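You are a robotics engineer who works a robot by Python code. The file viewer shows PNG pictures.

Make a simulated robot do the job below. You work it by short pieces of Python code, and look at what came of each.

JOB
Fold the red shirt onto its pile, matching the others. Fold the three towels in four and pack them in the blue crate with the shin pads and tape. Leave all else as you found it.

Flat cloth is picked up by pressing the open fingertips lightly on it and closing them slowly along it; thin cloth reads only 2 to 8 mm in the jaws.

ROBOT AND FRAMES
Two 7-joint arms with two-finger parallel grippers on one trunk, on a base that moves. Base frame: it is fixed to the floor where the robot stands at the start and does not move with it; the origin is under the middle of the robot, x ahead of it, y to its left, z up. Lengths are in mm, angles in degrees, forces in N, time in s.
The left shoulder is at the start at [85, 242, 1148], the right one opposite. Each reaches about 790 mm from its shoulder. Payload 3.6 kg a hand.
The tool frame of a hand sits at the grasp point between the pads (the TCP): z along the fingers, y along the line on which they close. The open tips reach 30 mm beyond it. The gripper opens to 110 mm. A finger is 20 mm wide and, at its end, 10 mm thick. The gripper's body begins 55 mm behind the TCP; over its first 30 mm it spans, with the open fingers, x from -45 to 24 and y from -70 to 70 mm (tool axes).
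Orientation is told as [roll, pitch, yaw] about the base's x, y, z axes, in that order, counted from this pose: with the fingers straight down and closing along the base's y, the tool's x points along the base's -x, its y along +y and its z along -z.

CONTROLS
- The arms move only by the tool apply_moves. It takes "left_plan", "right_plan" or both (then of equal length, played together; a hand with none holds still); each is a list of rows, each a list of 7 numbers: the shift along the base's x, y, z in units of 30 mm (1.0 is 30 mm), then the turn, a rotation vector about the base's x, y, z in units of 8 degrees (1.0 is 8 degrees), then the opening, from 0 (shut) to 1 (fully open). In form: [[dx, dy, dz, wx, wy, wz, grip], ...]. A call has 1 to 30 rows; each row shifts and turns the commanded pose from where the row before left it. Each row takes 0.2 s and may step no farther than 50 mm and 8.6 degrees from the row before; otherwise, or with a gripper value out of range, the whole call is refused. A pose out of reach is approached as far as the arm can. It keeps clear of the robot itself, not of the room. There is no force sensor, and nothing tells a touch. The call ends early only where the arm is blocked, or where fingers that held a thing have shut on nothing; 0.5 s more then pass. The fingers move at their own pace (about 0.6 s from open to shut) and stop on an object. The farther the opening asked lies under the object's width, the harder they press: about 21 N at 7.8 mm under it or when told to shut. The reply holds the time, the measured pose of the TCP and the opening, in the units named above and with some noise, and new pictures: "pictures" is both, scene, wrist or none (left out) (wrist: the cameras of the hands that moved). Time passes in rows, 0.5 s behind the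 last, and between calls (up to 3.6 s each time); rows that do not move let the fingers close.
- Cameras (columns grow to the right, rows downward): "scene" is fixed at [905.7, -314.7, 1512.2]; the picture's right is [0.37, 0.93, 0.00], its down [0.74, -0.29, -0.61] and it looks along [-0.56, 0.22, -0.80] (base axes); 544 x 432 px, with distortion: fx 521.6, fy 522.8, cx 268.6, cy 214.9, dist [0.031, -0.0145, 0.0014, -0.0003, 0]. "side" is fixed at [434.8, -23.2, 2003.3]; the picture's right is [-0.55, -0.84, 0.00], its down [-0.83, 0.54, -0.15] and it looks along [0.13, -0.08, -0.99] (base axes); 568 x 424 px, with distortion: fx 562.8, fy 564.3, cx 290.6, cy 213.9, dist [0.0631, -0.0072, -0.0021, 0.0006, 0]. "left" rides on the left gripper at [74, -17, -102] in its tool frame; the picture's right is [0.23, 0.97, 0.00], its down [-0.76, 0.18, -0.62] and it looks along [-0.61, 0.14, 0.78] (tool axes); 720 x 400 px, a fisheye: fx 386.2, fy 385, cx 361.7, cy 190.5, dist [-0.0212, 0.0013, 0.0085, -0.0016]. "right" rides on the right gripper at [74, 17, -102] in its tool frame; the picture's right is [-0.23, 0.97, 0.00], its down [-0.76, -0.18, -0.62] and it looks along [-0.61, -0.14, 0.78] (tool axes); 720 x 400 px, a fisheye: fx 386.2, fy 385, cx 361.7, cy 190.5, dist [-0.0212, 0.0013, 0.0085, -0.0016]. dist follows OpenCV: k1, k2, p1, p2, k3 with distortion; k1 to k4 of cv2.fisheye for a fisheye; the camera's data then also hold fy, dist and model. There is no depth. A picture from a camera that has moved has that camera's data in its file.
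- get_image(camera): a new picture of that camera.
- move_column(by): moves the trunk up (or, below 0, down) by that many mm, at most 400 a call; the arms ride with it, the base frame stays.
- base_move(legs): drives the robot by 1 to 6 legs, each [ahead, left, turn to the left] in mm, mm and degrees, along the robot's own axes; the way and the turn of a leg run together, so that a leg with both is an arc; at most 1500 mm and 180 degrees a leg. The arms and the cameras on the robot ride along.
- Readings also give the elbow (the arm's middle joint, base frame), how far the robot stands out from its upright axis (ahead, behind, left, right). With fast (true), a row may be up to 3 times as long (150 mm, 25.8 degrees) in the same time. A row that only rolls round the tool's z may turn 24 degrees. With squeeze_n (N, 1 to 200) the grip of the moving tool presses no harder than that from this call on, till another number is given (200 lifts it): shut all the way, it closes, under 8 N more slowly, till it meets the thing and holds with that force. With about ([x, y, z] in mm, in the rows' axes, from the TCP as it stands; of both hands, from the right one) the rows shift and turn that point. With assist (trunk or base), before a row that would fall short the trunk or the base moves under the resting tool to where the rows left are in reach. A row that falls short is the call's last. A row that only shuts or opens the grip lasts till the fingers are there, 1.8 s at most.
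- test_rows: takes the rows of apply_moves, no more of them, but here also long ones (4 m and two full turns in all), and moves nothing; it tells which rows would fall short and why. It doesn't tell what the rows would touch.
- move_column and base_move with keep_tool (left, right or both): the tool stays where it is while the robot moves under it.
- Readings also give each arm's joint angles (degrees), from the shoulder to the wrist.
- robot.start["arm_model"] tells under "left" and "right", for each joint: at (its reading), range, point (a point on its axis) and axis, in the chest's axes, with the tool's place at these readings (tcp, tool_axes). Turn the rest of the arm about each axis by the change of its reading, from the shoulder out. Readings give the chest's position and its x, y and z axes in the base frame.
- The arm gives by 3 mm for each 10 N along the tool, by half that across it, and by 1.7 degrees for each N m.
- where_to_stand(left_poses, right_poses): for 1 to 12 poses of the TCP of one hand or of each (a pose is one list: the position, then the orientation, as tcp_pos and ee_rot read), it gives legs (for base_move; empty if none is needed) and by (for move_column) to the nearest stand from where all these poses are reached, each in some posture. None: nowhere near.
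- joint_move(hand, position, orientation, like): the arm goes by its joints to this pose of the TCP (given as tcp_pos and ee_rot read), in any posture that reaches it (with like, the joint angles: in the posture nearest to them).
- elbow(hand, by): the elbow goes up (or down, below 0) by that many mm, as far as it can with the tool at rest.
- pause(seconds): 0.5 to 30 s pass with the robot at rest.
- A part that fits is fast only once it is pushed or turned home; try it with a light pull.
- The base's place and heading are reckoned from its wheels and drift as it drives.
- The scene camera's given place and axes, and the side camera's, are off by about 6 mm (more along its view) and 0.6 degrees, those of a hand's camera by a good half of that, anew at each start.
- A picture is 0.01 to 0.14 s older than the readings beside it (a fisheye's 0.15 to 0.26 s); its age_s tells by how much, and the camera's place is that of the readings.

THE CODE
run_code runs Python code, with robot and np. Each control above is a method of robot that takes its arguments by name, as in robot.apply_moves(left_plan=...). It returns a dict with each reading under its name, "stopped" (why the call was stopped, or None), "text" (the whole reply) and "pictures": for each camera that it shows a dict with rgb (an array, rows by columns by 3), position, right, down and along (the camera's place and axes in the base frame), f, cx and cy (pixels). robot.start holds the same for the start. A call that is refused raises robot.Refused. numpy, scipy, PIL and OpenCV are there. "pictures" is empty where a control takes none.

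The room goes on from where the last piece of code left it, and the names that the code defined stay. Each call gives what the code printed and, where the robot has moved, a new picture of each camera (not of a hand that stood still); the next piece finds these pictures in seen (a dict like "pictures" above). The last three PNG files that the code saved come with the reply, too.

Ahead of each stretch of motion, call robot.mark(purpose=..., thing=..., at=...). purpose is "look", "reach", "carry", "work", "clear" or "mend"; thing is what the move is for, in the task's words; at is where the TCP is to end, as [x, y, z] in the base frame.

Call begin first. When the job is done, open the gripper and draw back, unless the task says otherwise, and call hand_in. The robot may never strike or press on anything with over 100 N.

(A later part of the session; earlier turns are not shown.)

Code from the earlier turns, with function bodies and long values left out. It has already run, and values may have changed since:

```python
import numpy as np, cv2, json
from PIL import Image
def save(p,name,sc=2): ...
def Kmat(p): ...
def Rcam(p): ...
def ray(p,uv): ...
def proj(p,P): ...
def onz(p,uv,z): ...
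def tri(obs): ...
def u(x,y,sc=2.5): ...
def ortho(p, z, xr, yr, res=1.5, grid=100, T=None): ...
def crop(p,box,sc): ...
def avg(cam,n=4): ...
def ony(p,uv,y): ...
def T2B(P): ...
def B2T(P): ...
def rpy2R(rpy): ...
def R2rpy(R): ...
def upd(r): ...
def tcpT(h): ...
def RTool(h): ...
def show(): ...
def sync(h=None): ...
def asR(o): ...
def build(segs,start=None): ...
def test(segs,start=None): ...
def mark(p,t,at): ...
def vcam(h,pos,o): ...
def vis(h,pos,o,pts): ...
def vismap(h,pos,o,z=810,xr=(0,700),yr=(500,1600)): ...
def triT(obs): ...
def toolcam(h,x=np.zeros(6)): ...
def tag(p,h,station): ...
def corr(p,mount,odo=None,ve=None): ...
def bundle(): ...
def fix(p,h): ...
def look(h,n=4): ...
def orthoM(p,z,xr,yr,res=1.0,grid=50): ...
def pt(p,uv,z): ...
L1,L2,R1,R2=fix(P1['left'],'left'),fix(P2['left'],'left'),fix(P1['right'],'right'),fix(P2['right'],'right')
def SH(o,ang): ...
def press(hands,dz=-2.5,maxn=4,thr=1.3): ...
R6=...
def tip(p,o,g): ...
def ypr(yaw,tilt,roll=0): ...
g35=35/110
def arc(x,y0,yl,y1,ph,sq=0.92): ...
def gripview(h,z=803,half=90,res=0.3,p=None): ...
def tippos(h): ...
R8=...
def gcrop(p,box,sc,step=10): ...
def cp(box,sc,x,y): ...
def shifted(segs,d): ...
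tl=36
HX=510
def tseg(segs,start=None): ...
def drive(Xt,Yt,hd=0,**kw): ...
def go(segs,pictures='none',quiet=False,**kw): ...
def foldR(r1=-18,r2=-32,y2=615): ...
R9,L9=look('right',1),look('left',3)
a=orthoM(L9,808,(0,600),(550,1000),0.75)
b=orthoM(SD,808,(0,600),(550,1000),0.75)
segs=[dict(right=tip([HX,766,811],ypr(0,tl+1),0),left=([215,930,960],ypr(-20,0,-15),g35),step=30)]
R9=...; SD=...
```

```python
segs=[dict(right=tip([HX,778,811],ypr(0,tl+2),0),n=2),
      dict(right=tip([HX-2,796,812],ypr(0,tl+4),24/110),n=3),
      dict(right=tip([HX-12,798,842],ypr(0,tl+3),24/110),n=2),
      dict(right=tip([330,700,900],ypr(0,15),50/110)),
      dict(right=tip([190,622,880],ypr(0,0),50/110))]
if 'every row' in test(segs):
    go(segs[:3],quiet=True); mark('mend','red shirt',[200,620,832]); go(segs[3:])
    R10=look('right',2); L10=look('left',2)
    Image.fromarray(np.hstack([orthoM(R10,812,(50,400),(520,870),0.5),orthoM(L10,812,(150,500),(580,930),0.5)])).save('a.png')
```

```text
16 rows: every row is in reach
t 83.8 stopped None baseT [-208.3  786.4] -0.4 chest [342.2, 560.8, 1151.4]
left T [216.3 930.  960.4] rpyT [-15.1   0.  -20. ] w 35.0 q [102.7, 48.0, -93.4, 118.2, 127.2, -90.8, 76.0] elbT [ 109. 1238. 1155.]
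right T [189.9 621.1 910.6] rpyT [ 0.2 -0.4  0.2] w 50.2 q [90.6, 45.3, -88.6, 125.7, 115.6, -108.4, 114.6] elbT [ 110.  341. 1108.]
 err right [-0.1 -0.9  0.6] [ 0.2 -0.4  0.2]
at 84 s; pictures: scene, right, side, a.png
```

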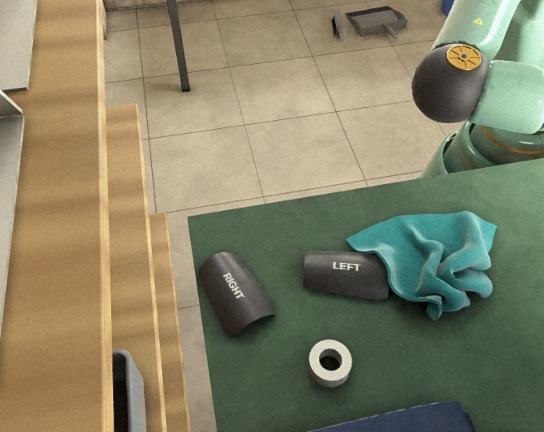

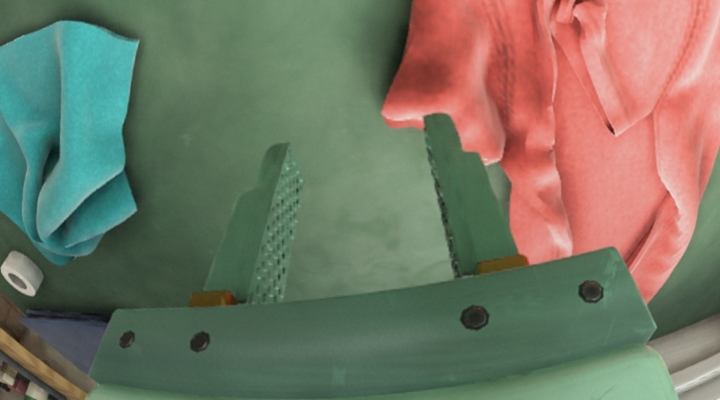

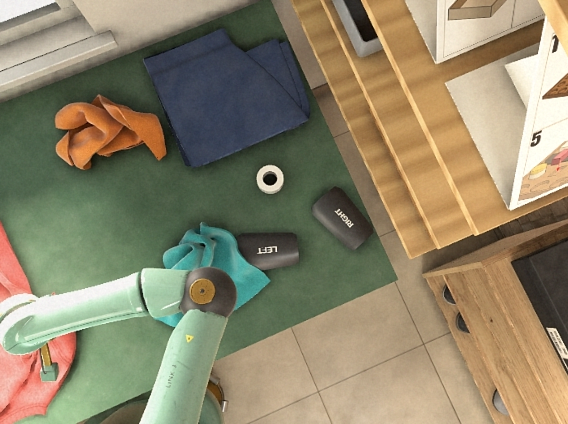

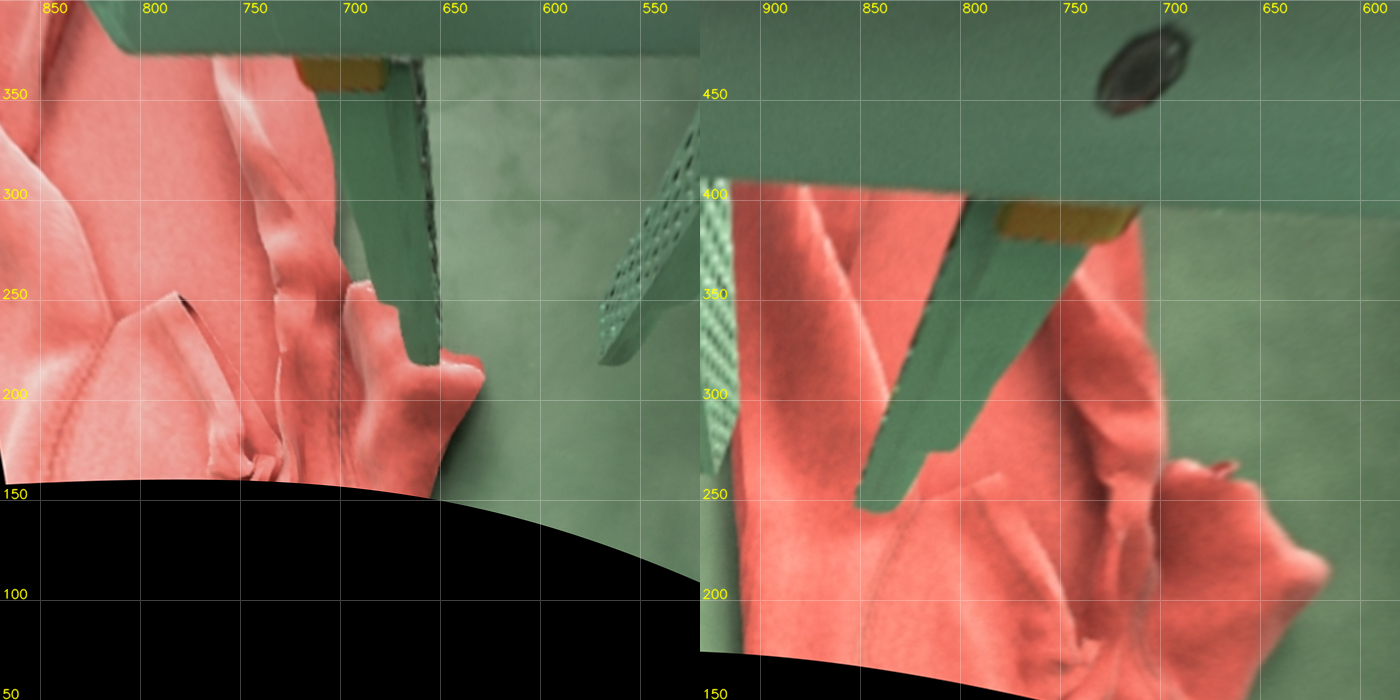

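```python
go([dict(right=tip([199,638,835],ypr(0,0),44/110),step=30),dict(right=tip([200,639,800],ypr(0,0),44/110),step=12)],quiet=True)
print(tippos('right')); a=crop(look('right',1),(110,0,610,320),2)
go([dict(right=tip([200,649,799.8],ypr(0,0),0),n=6),dict(right=(None,None,0))])
Image.fromarray(np.vstack([a,crop(look('right',1),(110,0,610,320),2)])).save('a.png')
```

```text
[199.87111913 637.41714894 802.49978068]
t 86.5 stopped None baseT [-208.3  786.3] -0.5 chest [341.4, 560.6, 1151.5]
left T [215.2 929.7 960.3] rpyT [-15.1  -0.1 -20.1] w 35.0 q [102.6, 48.0, -93.5, 118.3, 127.1, -90.7, 76.0] elbT [ 109. 1238. 1155.]
right T [200.  646.3 832.3] rpyT [-0.1 -0.1 -0.2] w 2.9 q [80.4, 38.5, -91.3, 117.0, 101.6, -102.7, 111.5] elbT [ 119.  371. 1058.]
 err right [-0.  -2.7  2.5] [-0.1 -0.1 -0.2]
at 87 s; pictures: scene, right, side, a.png
```

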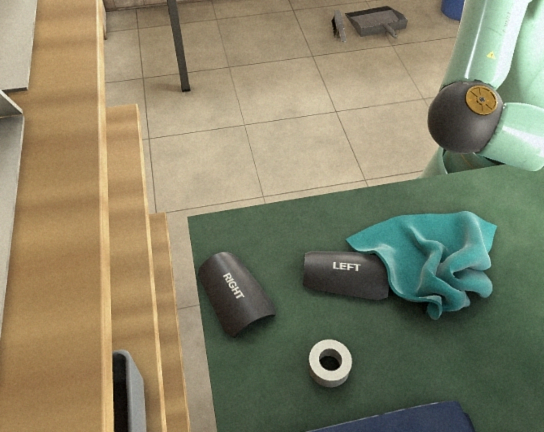

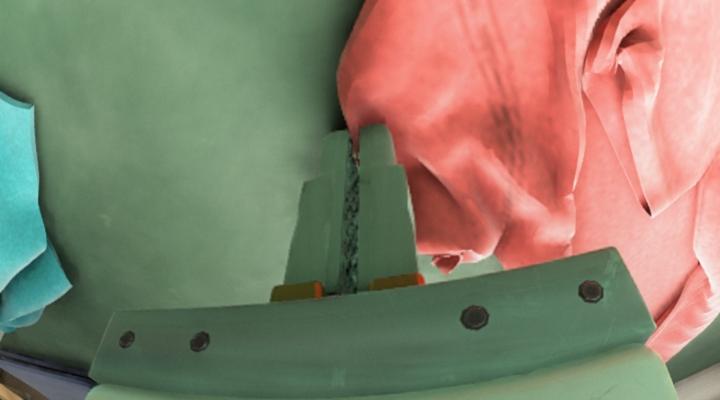

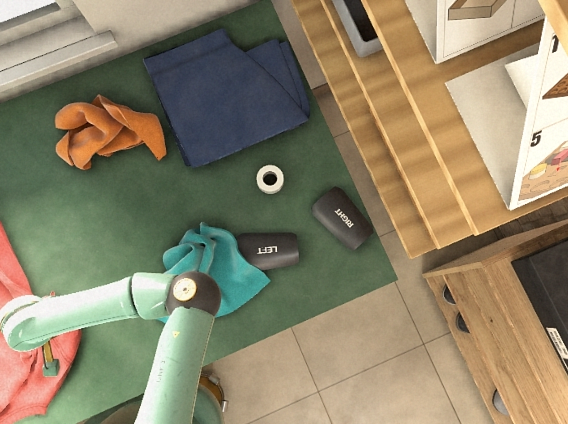

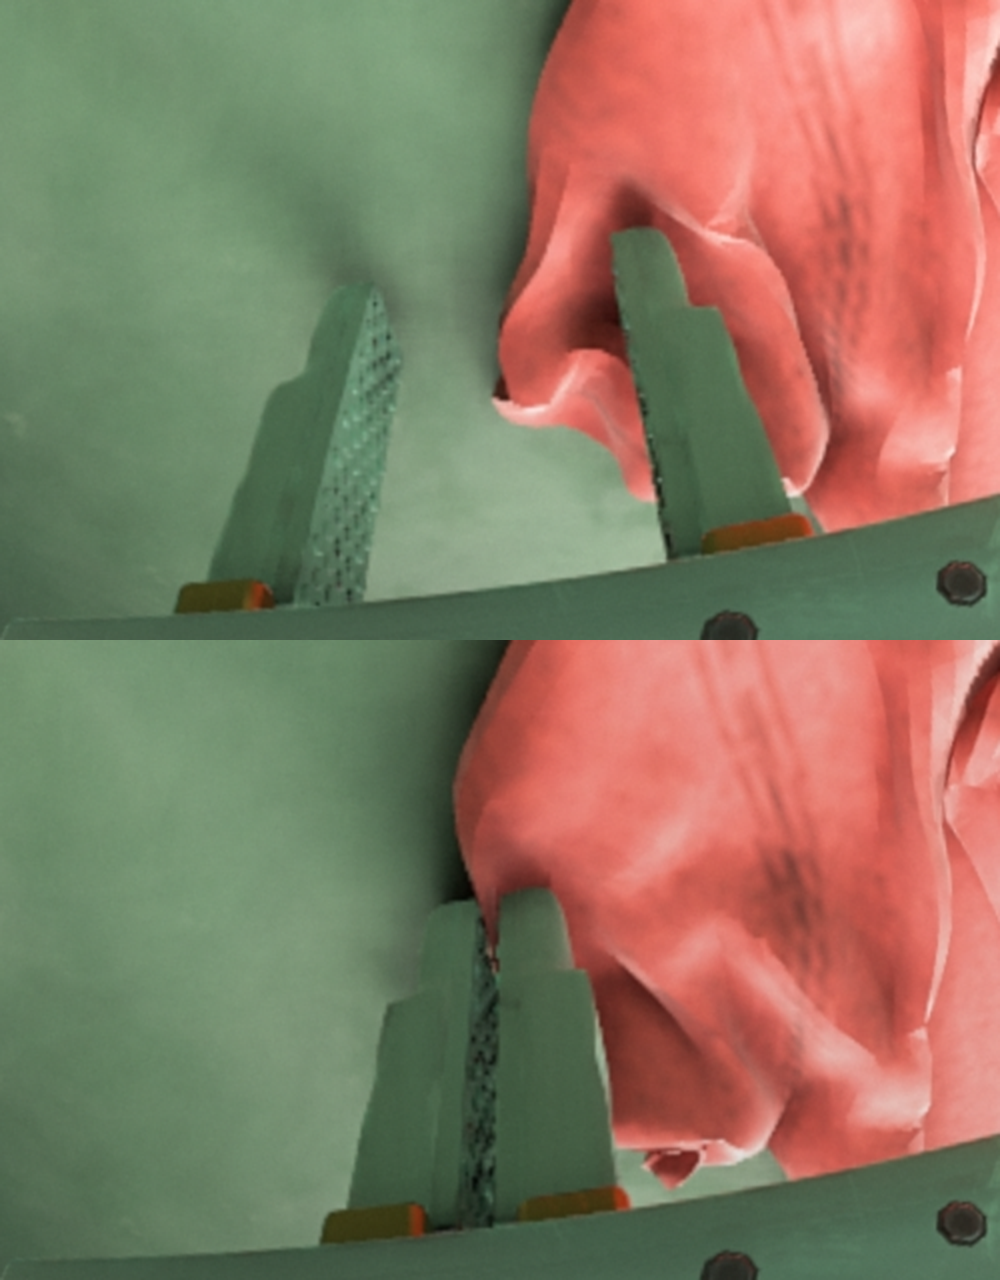

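```python
def sl(rr):
    return [dict(right=tip([190,632,825],ypr(0,0),0),step=20),
      dict(right=tip([172,603,862],ypr(0,0),0),left=([220,1020,975],ypr(-30,0),g35),step=22),
      dict(right=tip([168,640,915],ypr(0,0,0),0),left=([225,1110,985],ypr(-45,0),g35),step=28),
      dict(right=tip([166,705,942],ypr(0,0,rr*.2),0),step=28),
      dict(right=tip([166,775,930],ypr(0,0,rr*.45),0),step=28),
      dict(right=tip([166,828,890],ypr(0,0,rr*.75),0),step=28),
      dict(right=tip([166,852,845],ypr(0,0,rr),0),step=22)]
for rr in (-45,-35,-25):
    tseg(sl(rr)+[dict(right=tip([166,885,828],ypr(0,0,rr),0))])
```

```text
8 rows: right hand would fall short: row 7, 8 (row 7: joint 2, 6 at its end (1 is at the shoulder); short by 29.0 mm and 6.0 degrees; no clear posture reaches the last pose from here; it does with the base 0.0 mm ahead and 100.0 to the left and the trunk moved by -150.0; it does with the tool turned by [18.0, -18.0, 15.0] degrees about the base axes; with assist the robot looks for a place from which the rows are in reach)
8 rows: right hand would fall short: row 8 (row 8: joint 2, 6 at its end (1 is at the shoulder); short by 35.0 mm and 0.0 degrees; no clear posture reaches the last pose from here; it does with the base 71.0 mm ahead and 71.0 to the left; it does with the tool turned by [18.0, -21.0, 12.0] degrees about the base axes; with assist the robot looks for a place from which the rows are in reach)
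8 rows: every row is in reach
at 87 s; pictures: scene, side
```

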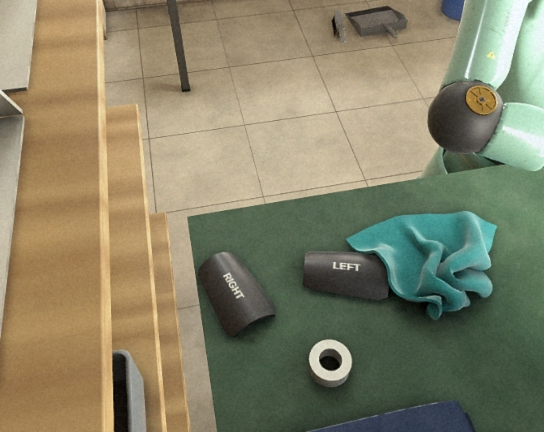

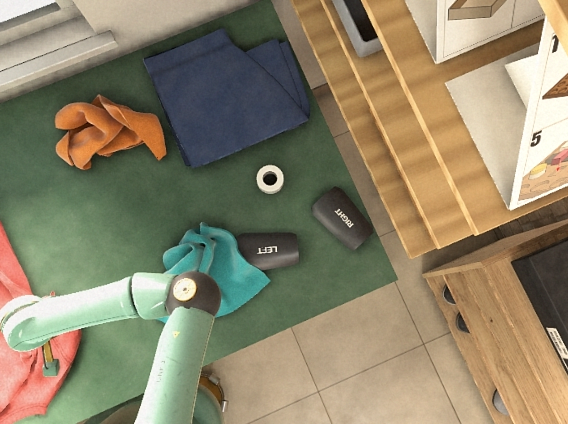

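```python
mark('work','red shirt',[166,865,870])
go(sl(-25))
R10=look('right',2); L10=look('left',2); SD=look('side',2)
Image.fromarray(np.hstack([orthoM(R10,812,(0,550),(620,970),0.7),orthoM(L10,812,(0,550),(620,970),0.7),orthoM(SD,808,(0,550),(620,970),0.7)])).save('a.png')
```

```text
EXTRA {'stopped in row 19 (right hand)': 'the held thing left the tool; the commanded pose is now the measured one'}
STOPPED stopped in row 19 (right hand): the held thing left the tool; the commanded pose is now the measured one
t 90.5 stopped stopped in row 19 (right hand): the held thing left the tool; the commanded pose is now the measured one baseT [-208.3  786.4] -0.4 chest [343.0, 561.1, 1150.7]
left T [ 226.1 1110.5  984.3] rpyT [  0.    0.2 -44.8] w 35.0 q [107.7, 69.4, -93.1, 118.3, 130.8, -112.6, 41.3] elbT [  15. 1308. 1163.]
right T [167.1 797.8 945.6] rpyT [-13.8  -0.2  -0.1] w 0.0 q [106.5, 2.5, -98.5, 103.6, 134.6, -115.5, 138.5] elbT [ 186.  557. 1176.]
Traceback (most recent call last):
  File "code56", line 3, in <module>
    go(sl(-25))
    ~~^^^^^^^^^
  File "code48", line 14, in go
    show(); raise RuntimeError('stopped')
            ^^^^^^^^^^^^^^^^^^^^^^^^^^^^^
RuntimeError: stopped
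at 91 s; pictures: scene, right, left, side
```

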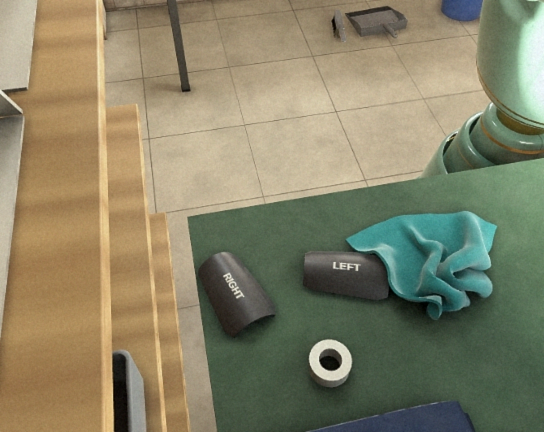

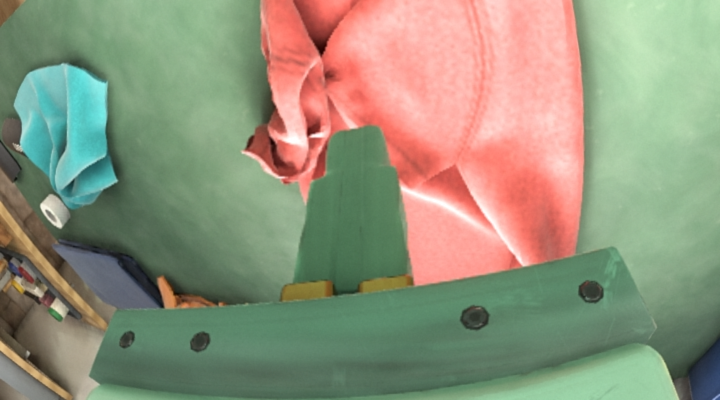

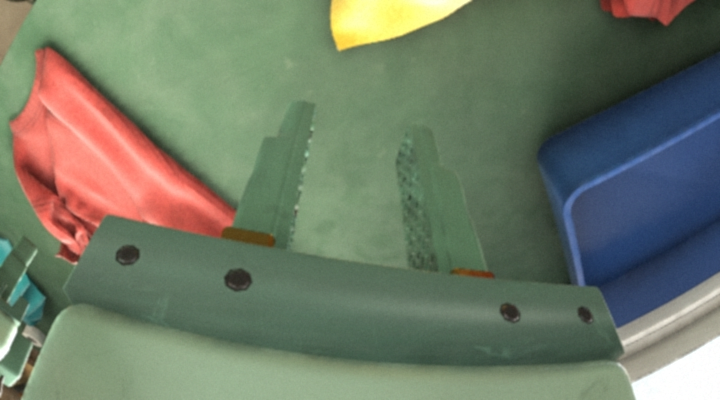

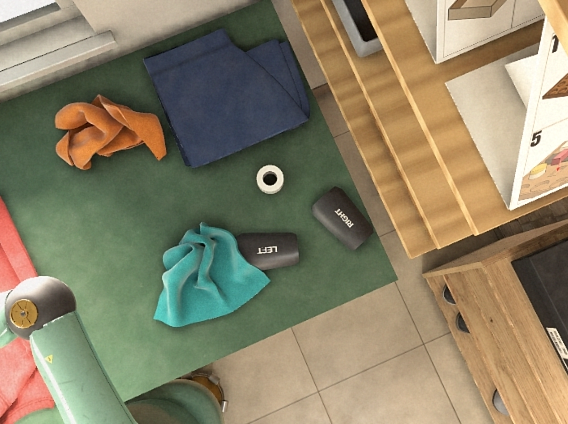

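```python
R10=look('right',4); L10=look('left',4); SD=look('side',3)
Image.fromarray(gcrop(R10,(220,0,420,220),5,10)).save('a.png')
Image.fromarray(gcrop(L10,(0,100,140,290),5,10)).save('b.png')
Image.fromarray(np.hstack([orthoM(R10,815,(0,500),(600,950),0.6),orthoM(SD,810,(0,500),(600,950),0.6)])).save('c.png')
```

```text
at 91 s; pictures: a.png, b.png, c.png
```

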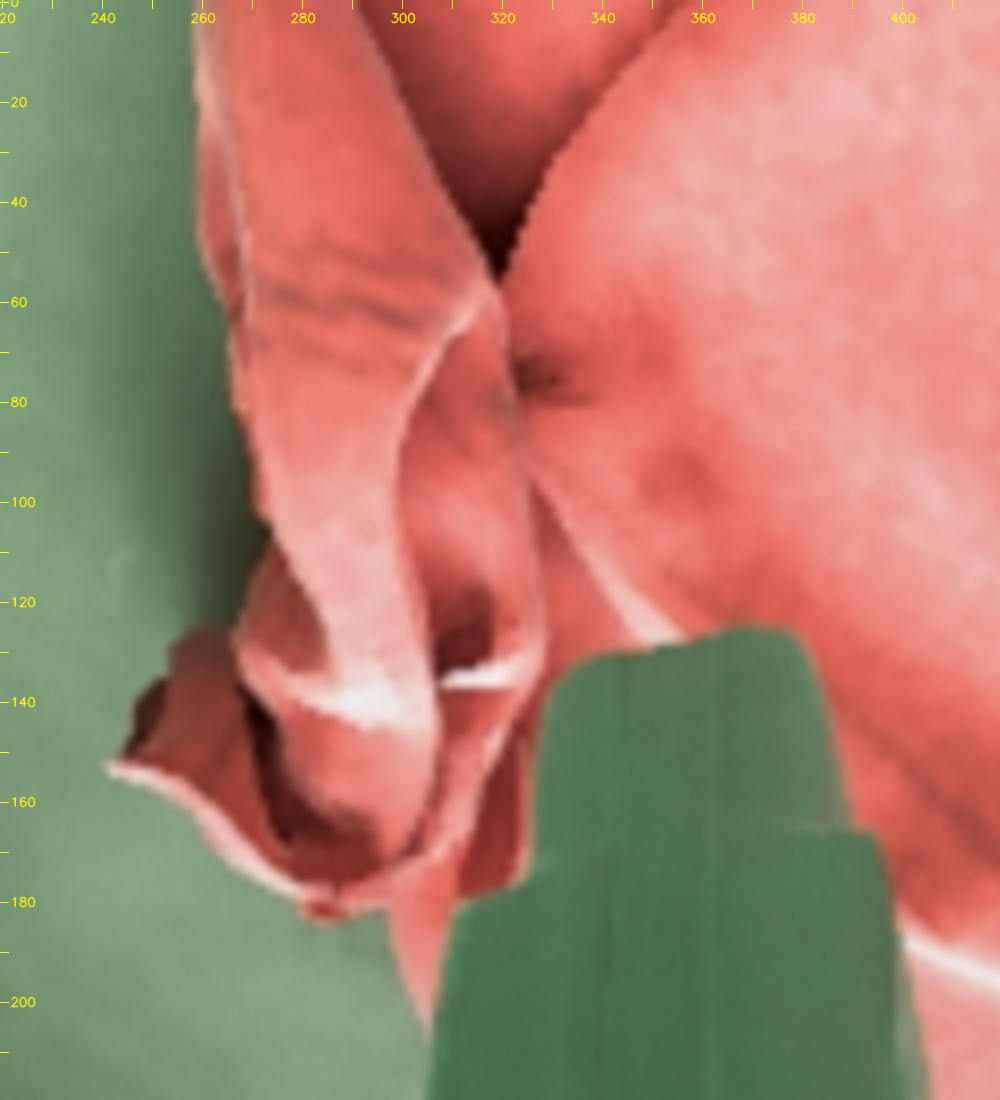

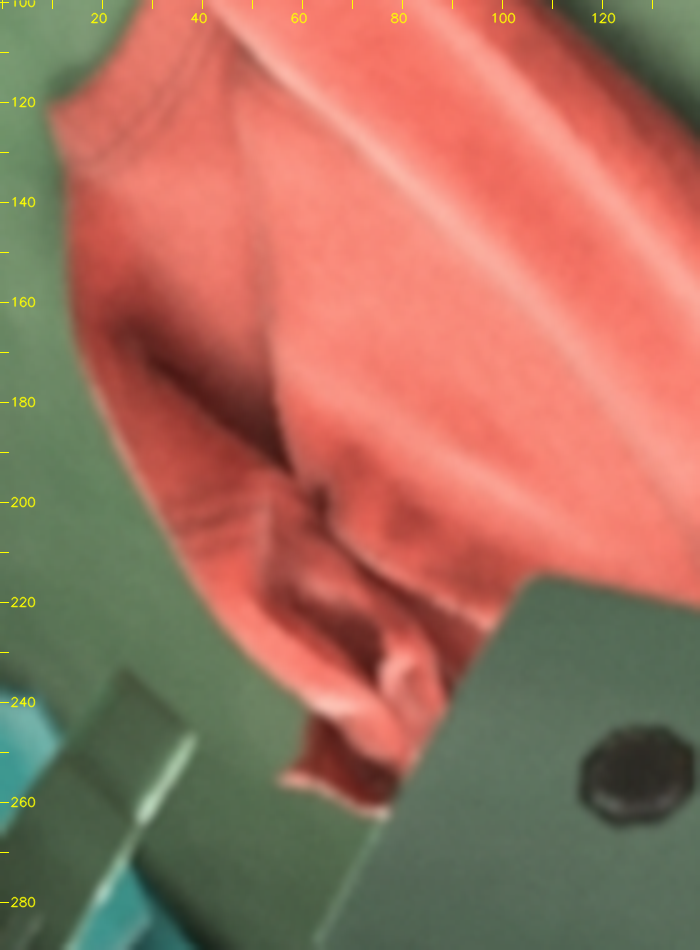

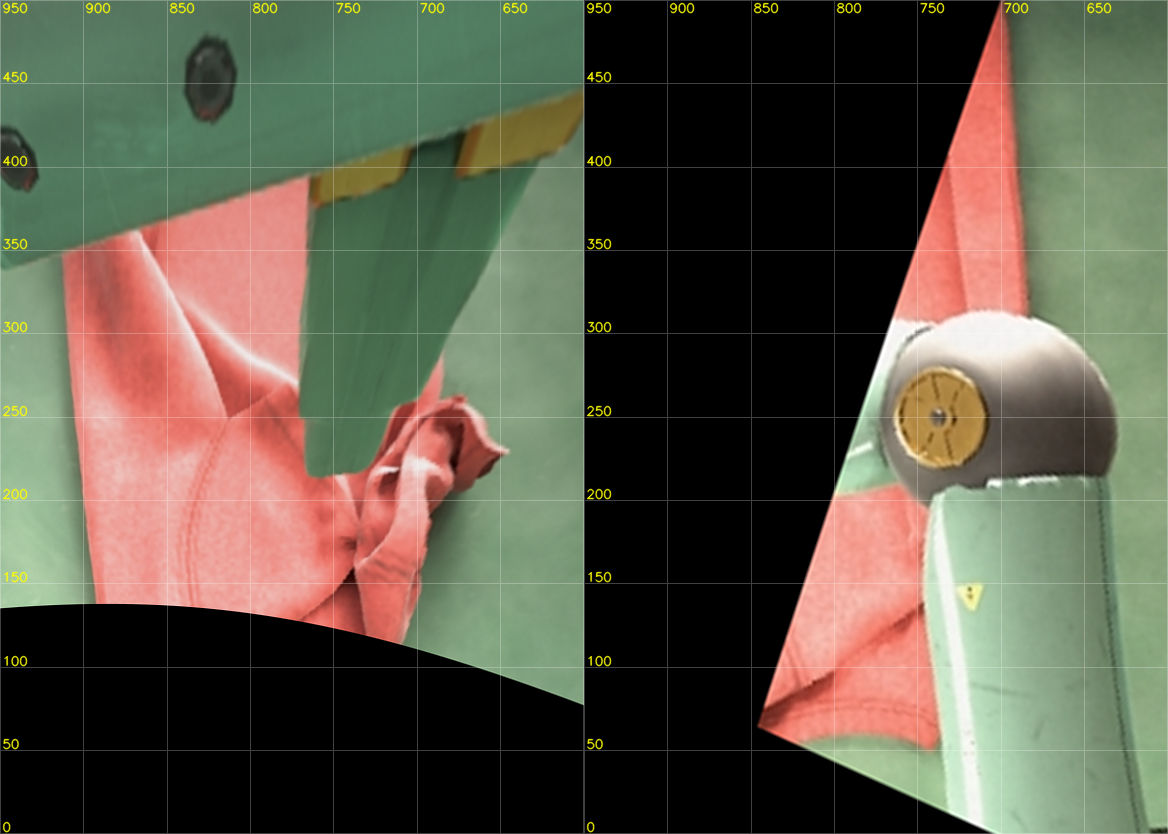

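```python
segs=[dict(right=tip([215,700,920],ypr(40,10),60/110)),dict(right=tip([262,632,862],ypr(85,25),60/110))]
if 'every row' in test(segs):
    mark('look','red shirt',[262,620,890]); go(segs)
    R11=look('right',4); SD=look('side',3)
    Image.fromarray(gcrop(R11,(200,0,560,240),3.6,20)[:,:]).save('a.png')
```

```text
12 rows: every row is in reach
t 93.8 stopped None baseT [-208.3  786.4] -0.4 chest [341.6, 560.9, 1151.6]
left T [ 225.6 1110.2  985.2] rpyT [  0.1   0.1 -44.8] w 35.0 q [107.5, 69.4, -93.1, 118.2, 130.6, -112.4, 41.1] elbT [  14. 1308. 1164.]
right T [260.4 627.1 893.5] rpyT [ -0.  -25.3  85.1] w 60.0 q [59.9, 45.7, -53.5, 111.2, 109.3, -98.6, -1.0] elbT [  62.  336. 1009.]
 err right [-1.3 -0.8  0.3] [ 0.3 -0.   0.1]
at 94 s; pictures: scene, right, side, a.png
```

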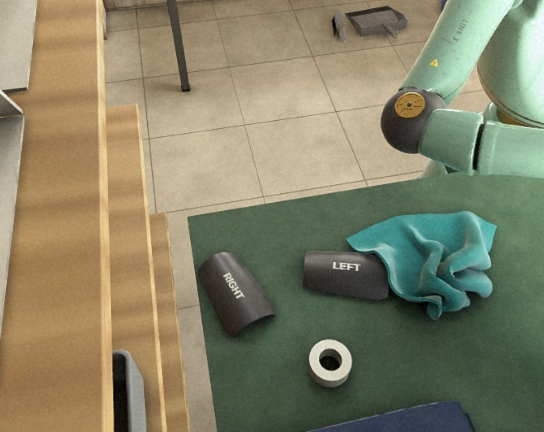

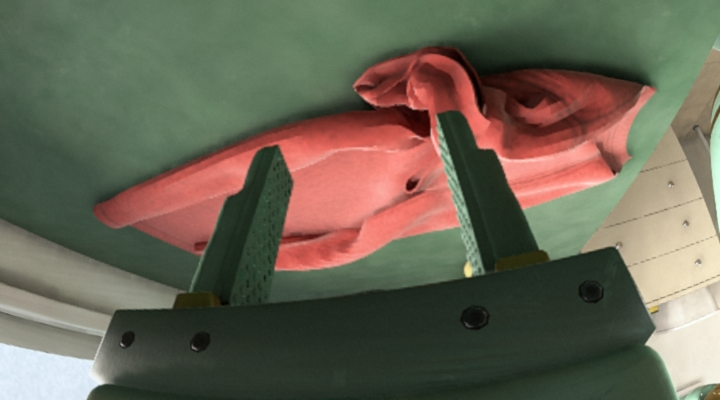

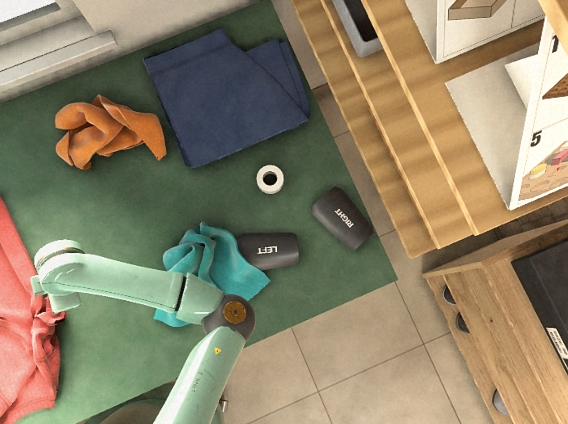

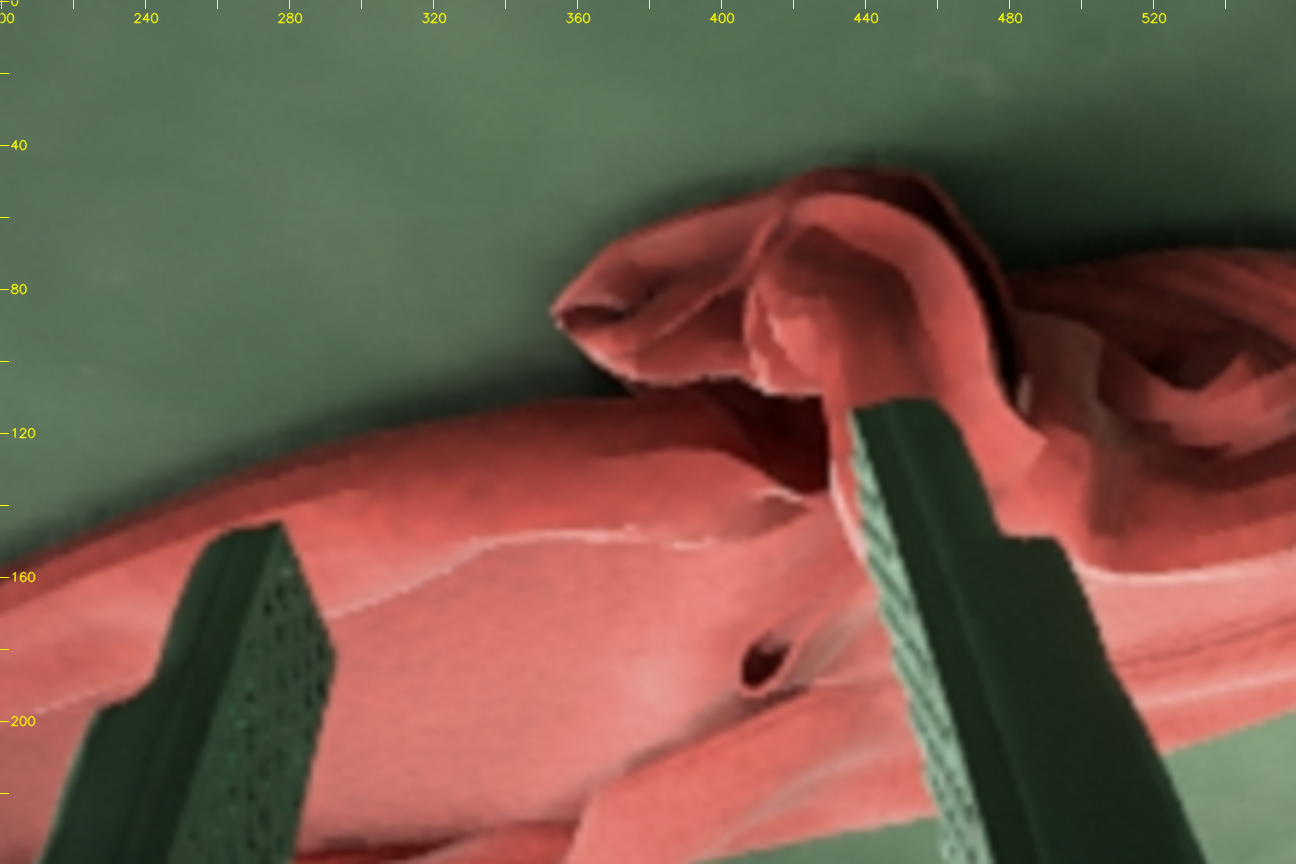

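```python
print('R11',pt(R11,(354,87),801),pt(R11,(354,87),806))
print('R10',pt(R10,(284,183),801))
print('R8',pt(R8,(240,123),801),'R6',pt(R6,(256,137),801))
print('tri now',triT([(R11,(354,87)),(R10,(284,183))]))
print('orig',pt(R2,u(598,487,2),801))
Image.fromarray(np.hstack([crop(R11,(330,40,440,130),8),crop(R6,(225,100,290,190),8)])).save('a.png')
Image.fromarray(np.hstack([orthoM(R11,806,(0,560),(600,950),0.6),orthoM(SD,810,(0,560),(600,950),0.6)])).save('c.png')
```

```text
R11 [268.92567725 674.91562453 801.        ] [267.63595139 669.56628496 806.        ]
R10 [273.14037964 663.46690882 801.        ]
R8 [283.3690447  659.13765937 801.        ] R6 [283.5972478  667.06047539 801.        ]
tri now (array([267.6, 668.4, 807.4]), [0.4, 0.4])
orig [291.64365969 662.04695774 801.        ]
at 94 s; pictures: a.png, c.png
```

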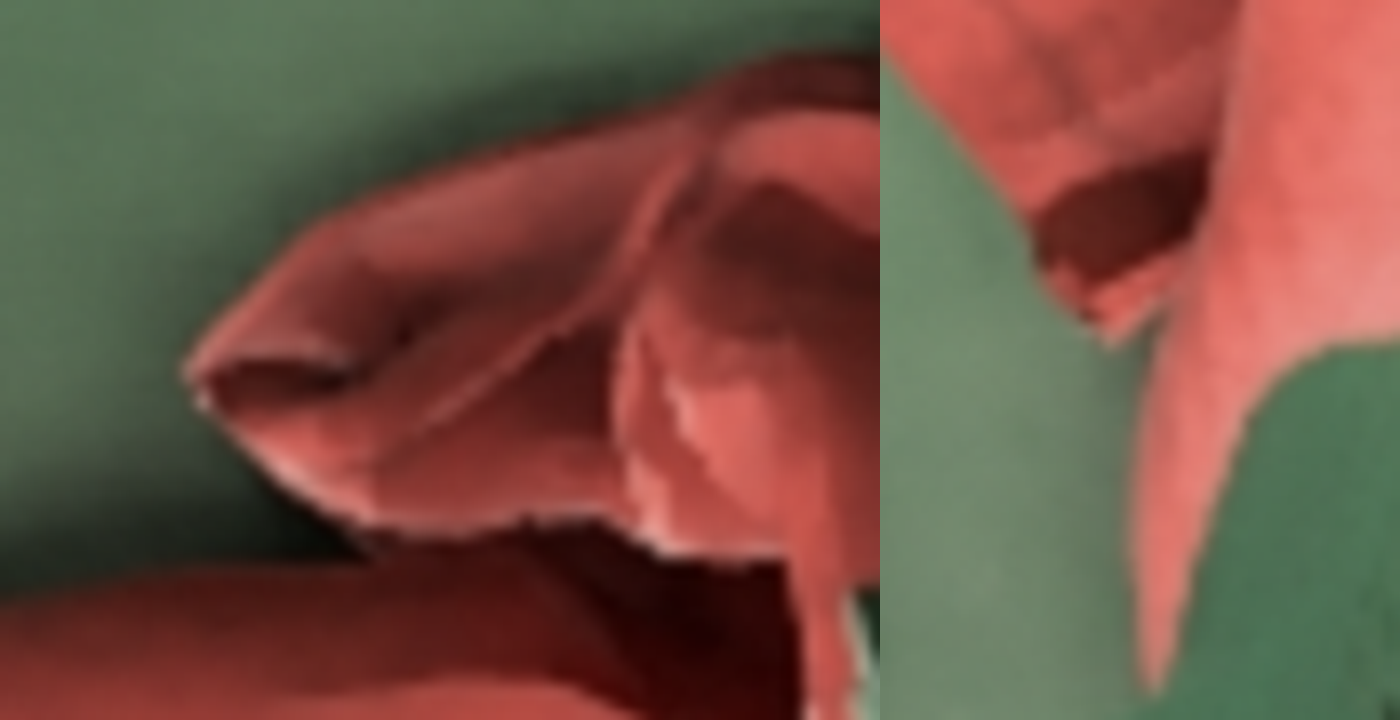

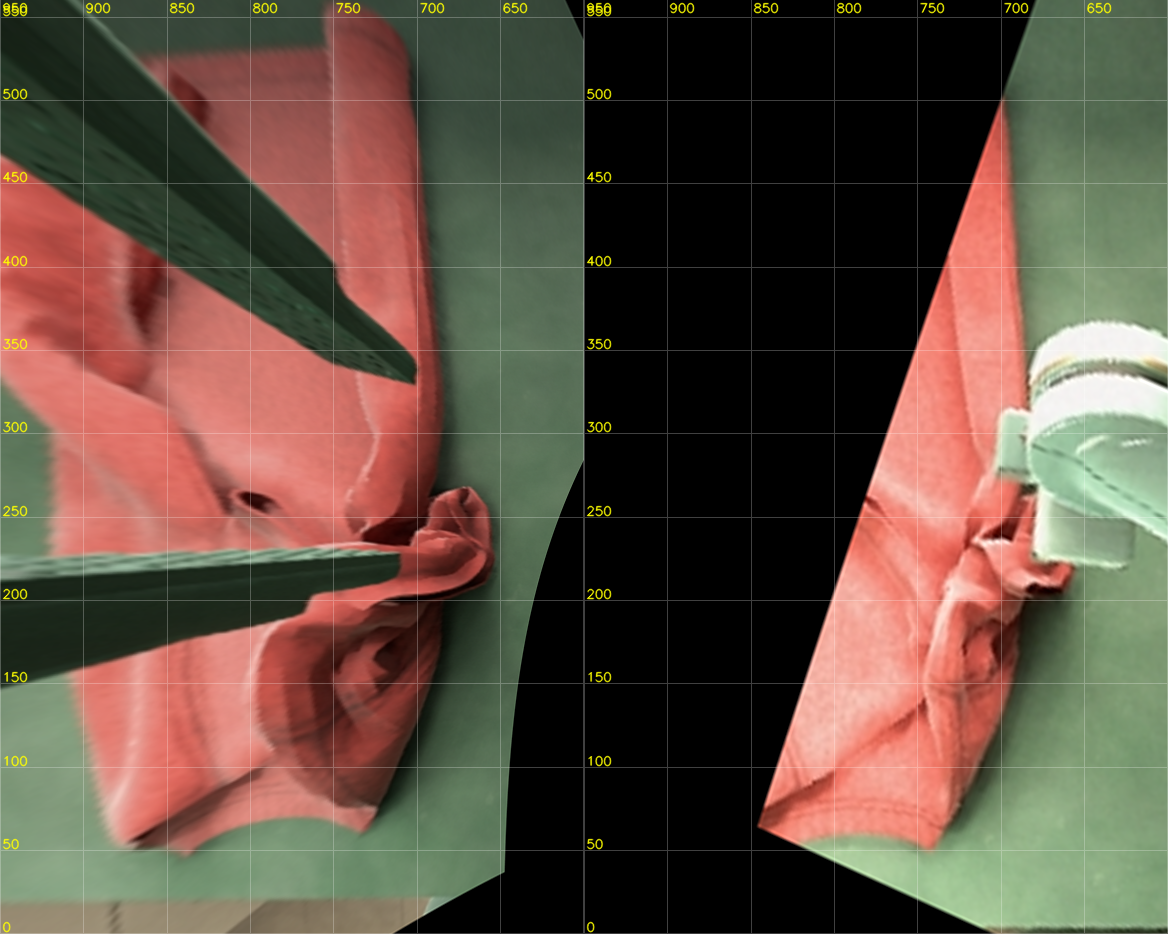

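```python
mark('mend','red shirt',[220,665,832])
go([dict(right=tip([222,655,868],ypr(0,0),56/110),rstep=8.4),dict(right=tip([220,664,825],ypr(0,0),56/110),step=25),dict(right=tip([220,664,801],ypr(0,0),56/110),step=12)],quiet=True)
print(tippos('right')); a=crop(look('right',1),(110,0,610,320),2)
go([dict(right=tip([220,668,800.5],ypr(0,0),0),n=6),dict(right=(None,None,0))])
Image.fromarray(np.vstack([a,crop(look('right',1),(110,0,610,320),2)])).save('a.png')
```

```text
[219.38768133 663.6231555  806.40180324]
t 103.6 stopped None baseT [-208.3  786.4] -0.4 chest [341.2, 561.4, 1151.3]
left T [ 224.6 1110.8  984.9] rpyT [  0.1   0.1 -44.8] w 35.0 q [107.6, 69.5, -93.1, 118.3, 130.6, -112.5, 41.2] elbT [  14. 1309. 1163.]
right T [219.6 669.  835.6] rpyT [ 0.7 -0.2  0.3] w 6.7 q [74.3, 33.7, -82.2, 111.7, 103.0, -110.3, 111.2] elbT [ 122.  393. 1030.]
 err right [-0.4  1.   5.1] [ 0.7 -0.2  0.3]
at 104 s; pictures: scene, right, side, a.png
```

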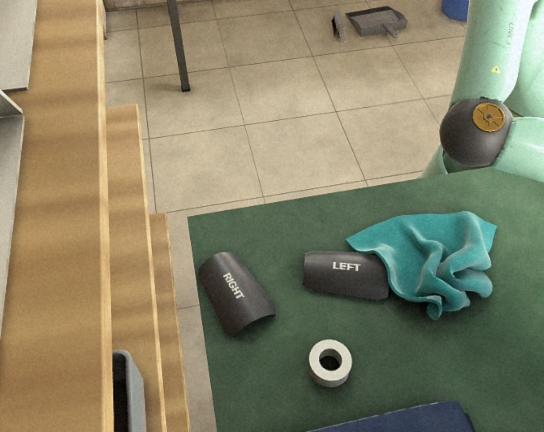

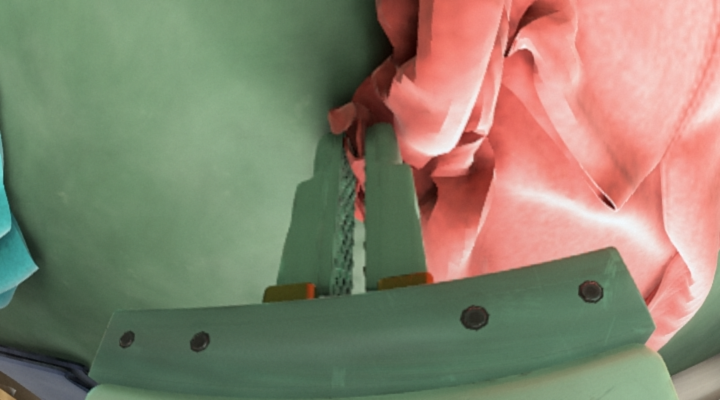

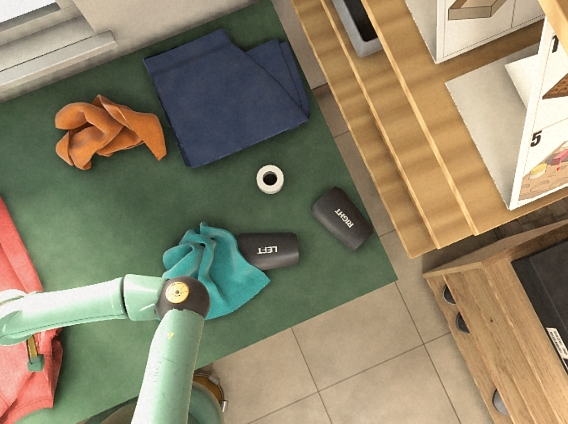

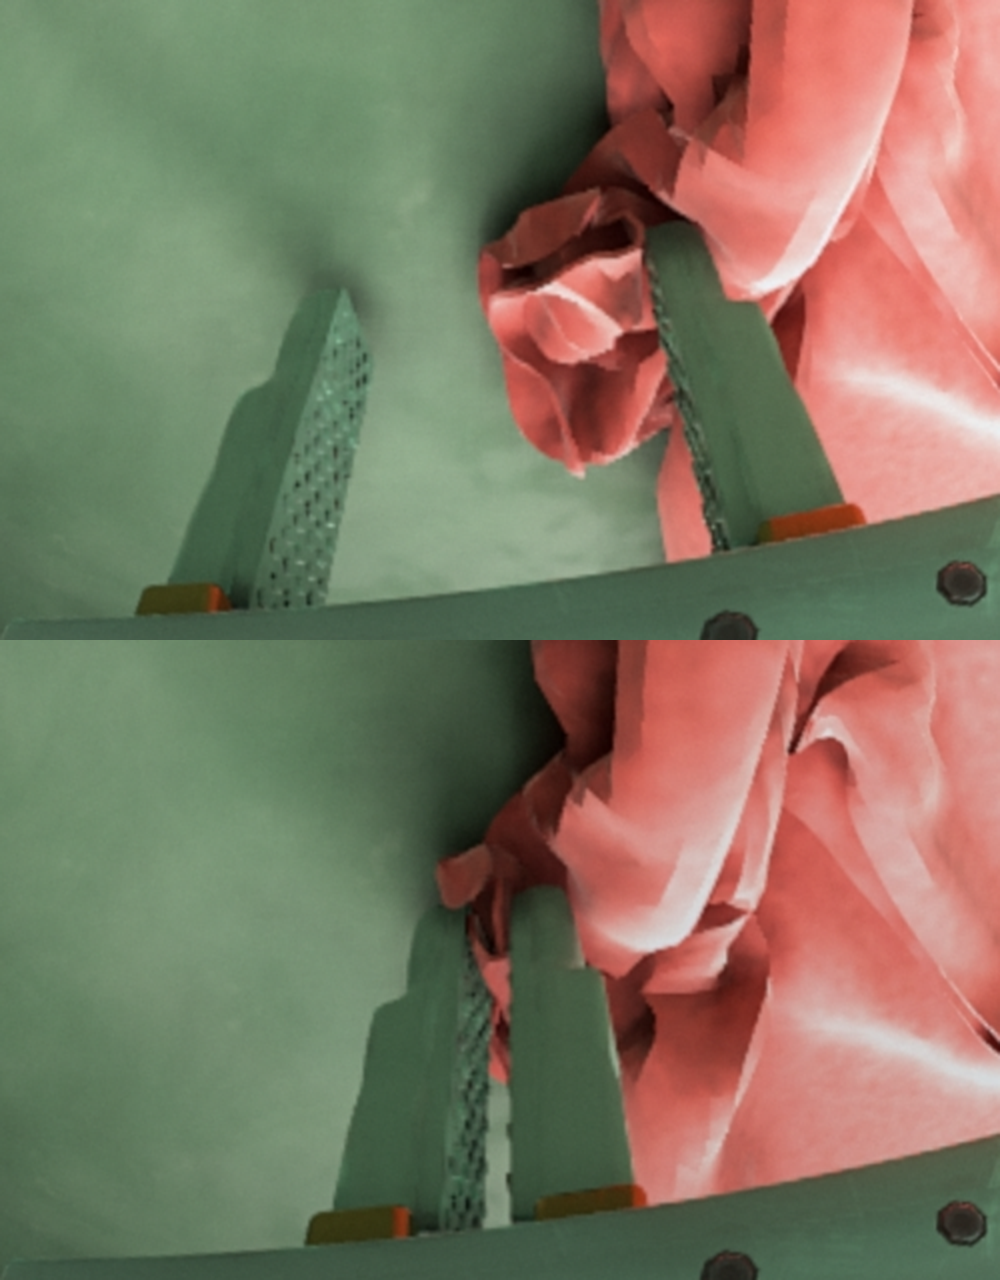

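```python
go([dict(right=tip([212,652,848],ypr(0,0),0),step=12)])
R12=look('right',2); SD=look('side',2)
Image.fromarray(np.hstack([crop(R12,(250,0,550,300),3),crop(SD,(0,250,100,424),5.172)[:900]])).save('a.png')
```

```text
t 105.1 stopped None baseT [-208.2  786.4] -0.4 chest [342.6, 561.0, 1151.0]
left T [ 225.7 1110.7  984.6] rpyT [ -0.    0.1 -44.8] w 35.0 q [107.6, 69.5, -93.1, 118.3, 130.7, -112.5, 41.2] elbT [  14. 1309. 1163.]
right T [212.2 651.4 877. ] rpyT [ 0.4 -0.1  0.2] w 6.0 q [80.5, 37.8, -82.4, 117.5, 110.9, -113.1, 114.8] elbT [ 123.  374. 1061.]
 err right [ 0.2 -0.6 -1. ] [ 0.4 -0.1  0.2]
Traceback (most recent call last):
  File "code61", line 4, in <module>
    Image.fromarray(np.hstack([crop(R12,(250,0,550,300),3),crop(SD,(0,250,100,424),5.172)[:900]])).save('a.png')
                    ~~~~~~~~~^^^^^^^^^^^^^^^^^^^^^^^^^^^^^^^^^^^^^^^^^^^^^^^^^^^^^^^^^^^^^^^^^^^^
ValueError: all the input array dimensions except for the concatenation axis must match exactly, but along dimension 0, the array at index 0 has size 900 and the array at index 1 has size 899
at 105 s; pictures: scene, right, side
```

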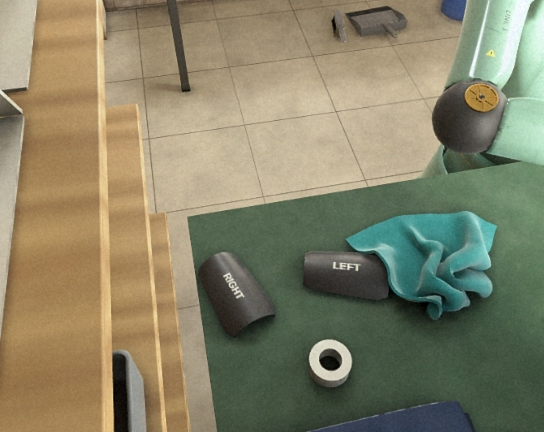

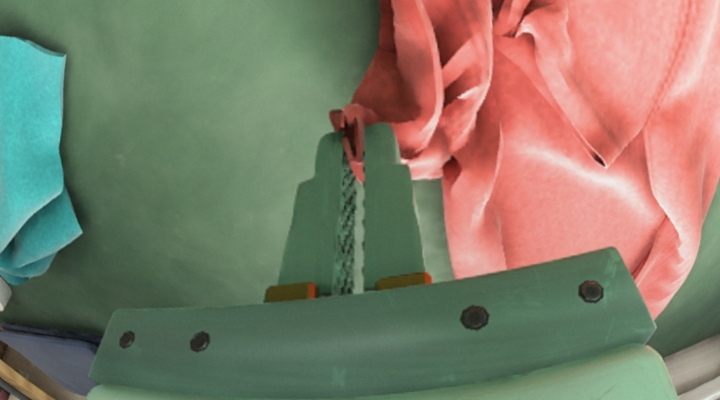

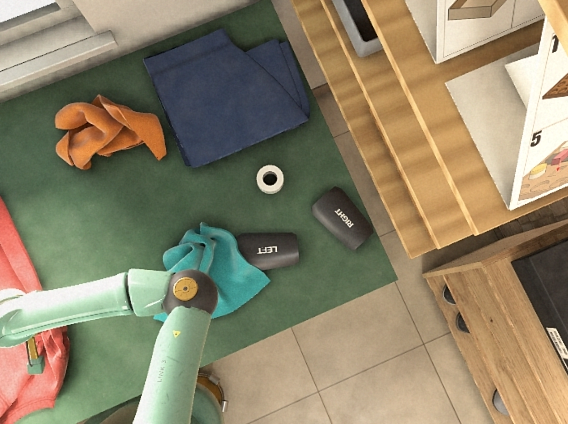

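```python
def hs(*ims):
    H=max(i.shape[0] for i in ims); return np.hstack([np.pad(i,((0,H-i.shape[0]),(0,0),(0,0))) for i in ims])
def out(im,n='a.png'): Image.fromarray(np.ascontiguousarray(im)).save(n)
go([dict(right=tip([198,630,878],ypr(0,0),0),step=12)])
R12=look('right',2); SD=look('side',2)
out(hs(crop(R12,(250,0,550,300),3),crop(SD,(0,250,100,424),5)))
print(proj(R12,T2B([266,668,803])))
```

```text
t 106.4 stopped None baseT [-208.2  786.4] -0.4 chest [344.6, 561.4, 1150.2]
left T [ 227.4 1111.5  983.7] rpyT [ -0.1   0.1 -44.8] w 35.0 q [107.8, 69.5, -93.0, 118.4, 130.8, -112.6, 41.3] elbT [  14. 1309. 1163.]
right T [201.2 632.3 903.9] rpyT [ 0.5 -0.6  0.3] w 3.6 q [83.4, 42.5, -81.0, 123.2, 115.6, -115.2, 116.8] elbT [ 113.  353. 1078.]
 err right [ 3.2  2.3 -4.1] [ 0.5 -0.6  0.3]
[[438.53598104 163.19355672]]
at 106 s; pictures: scene, right, side, a.png
```

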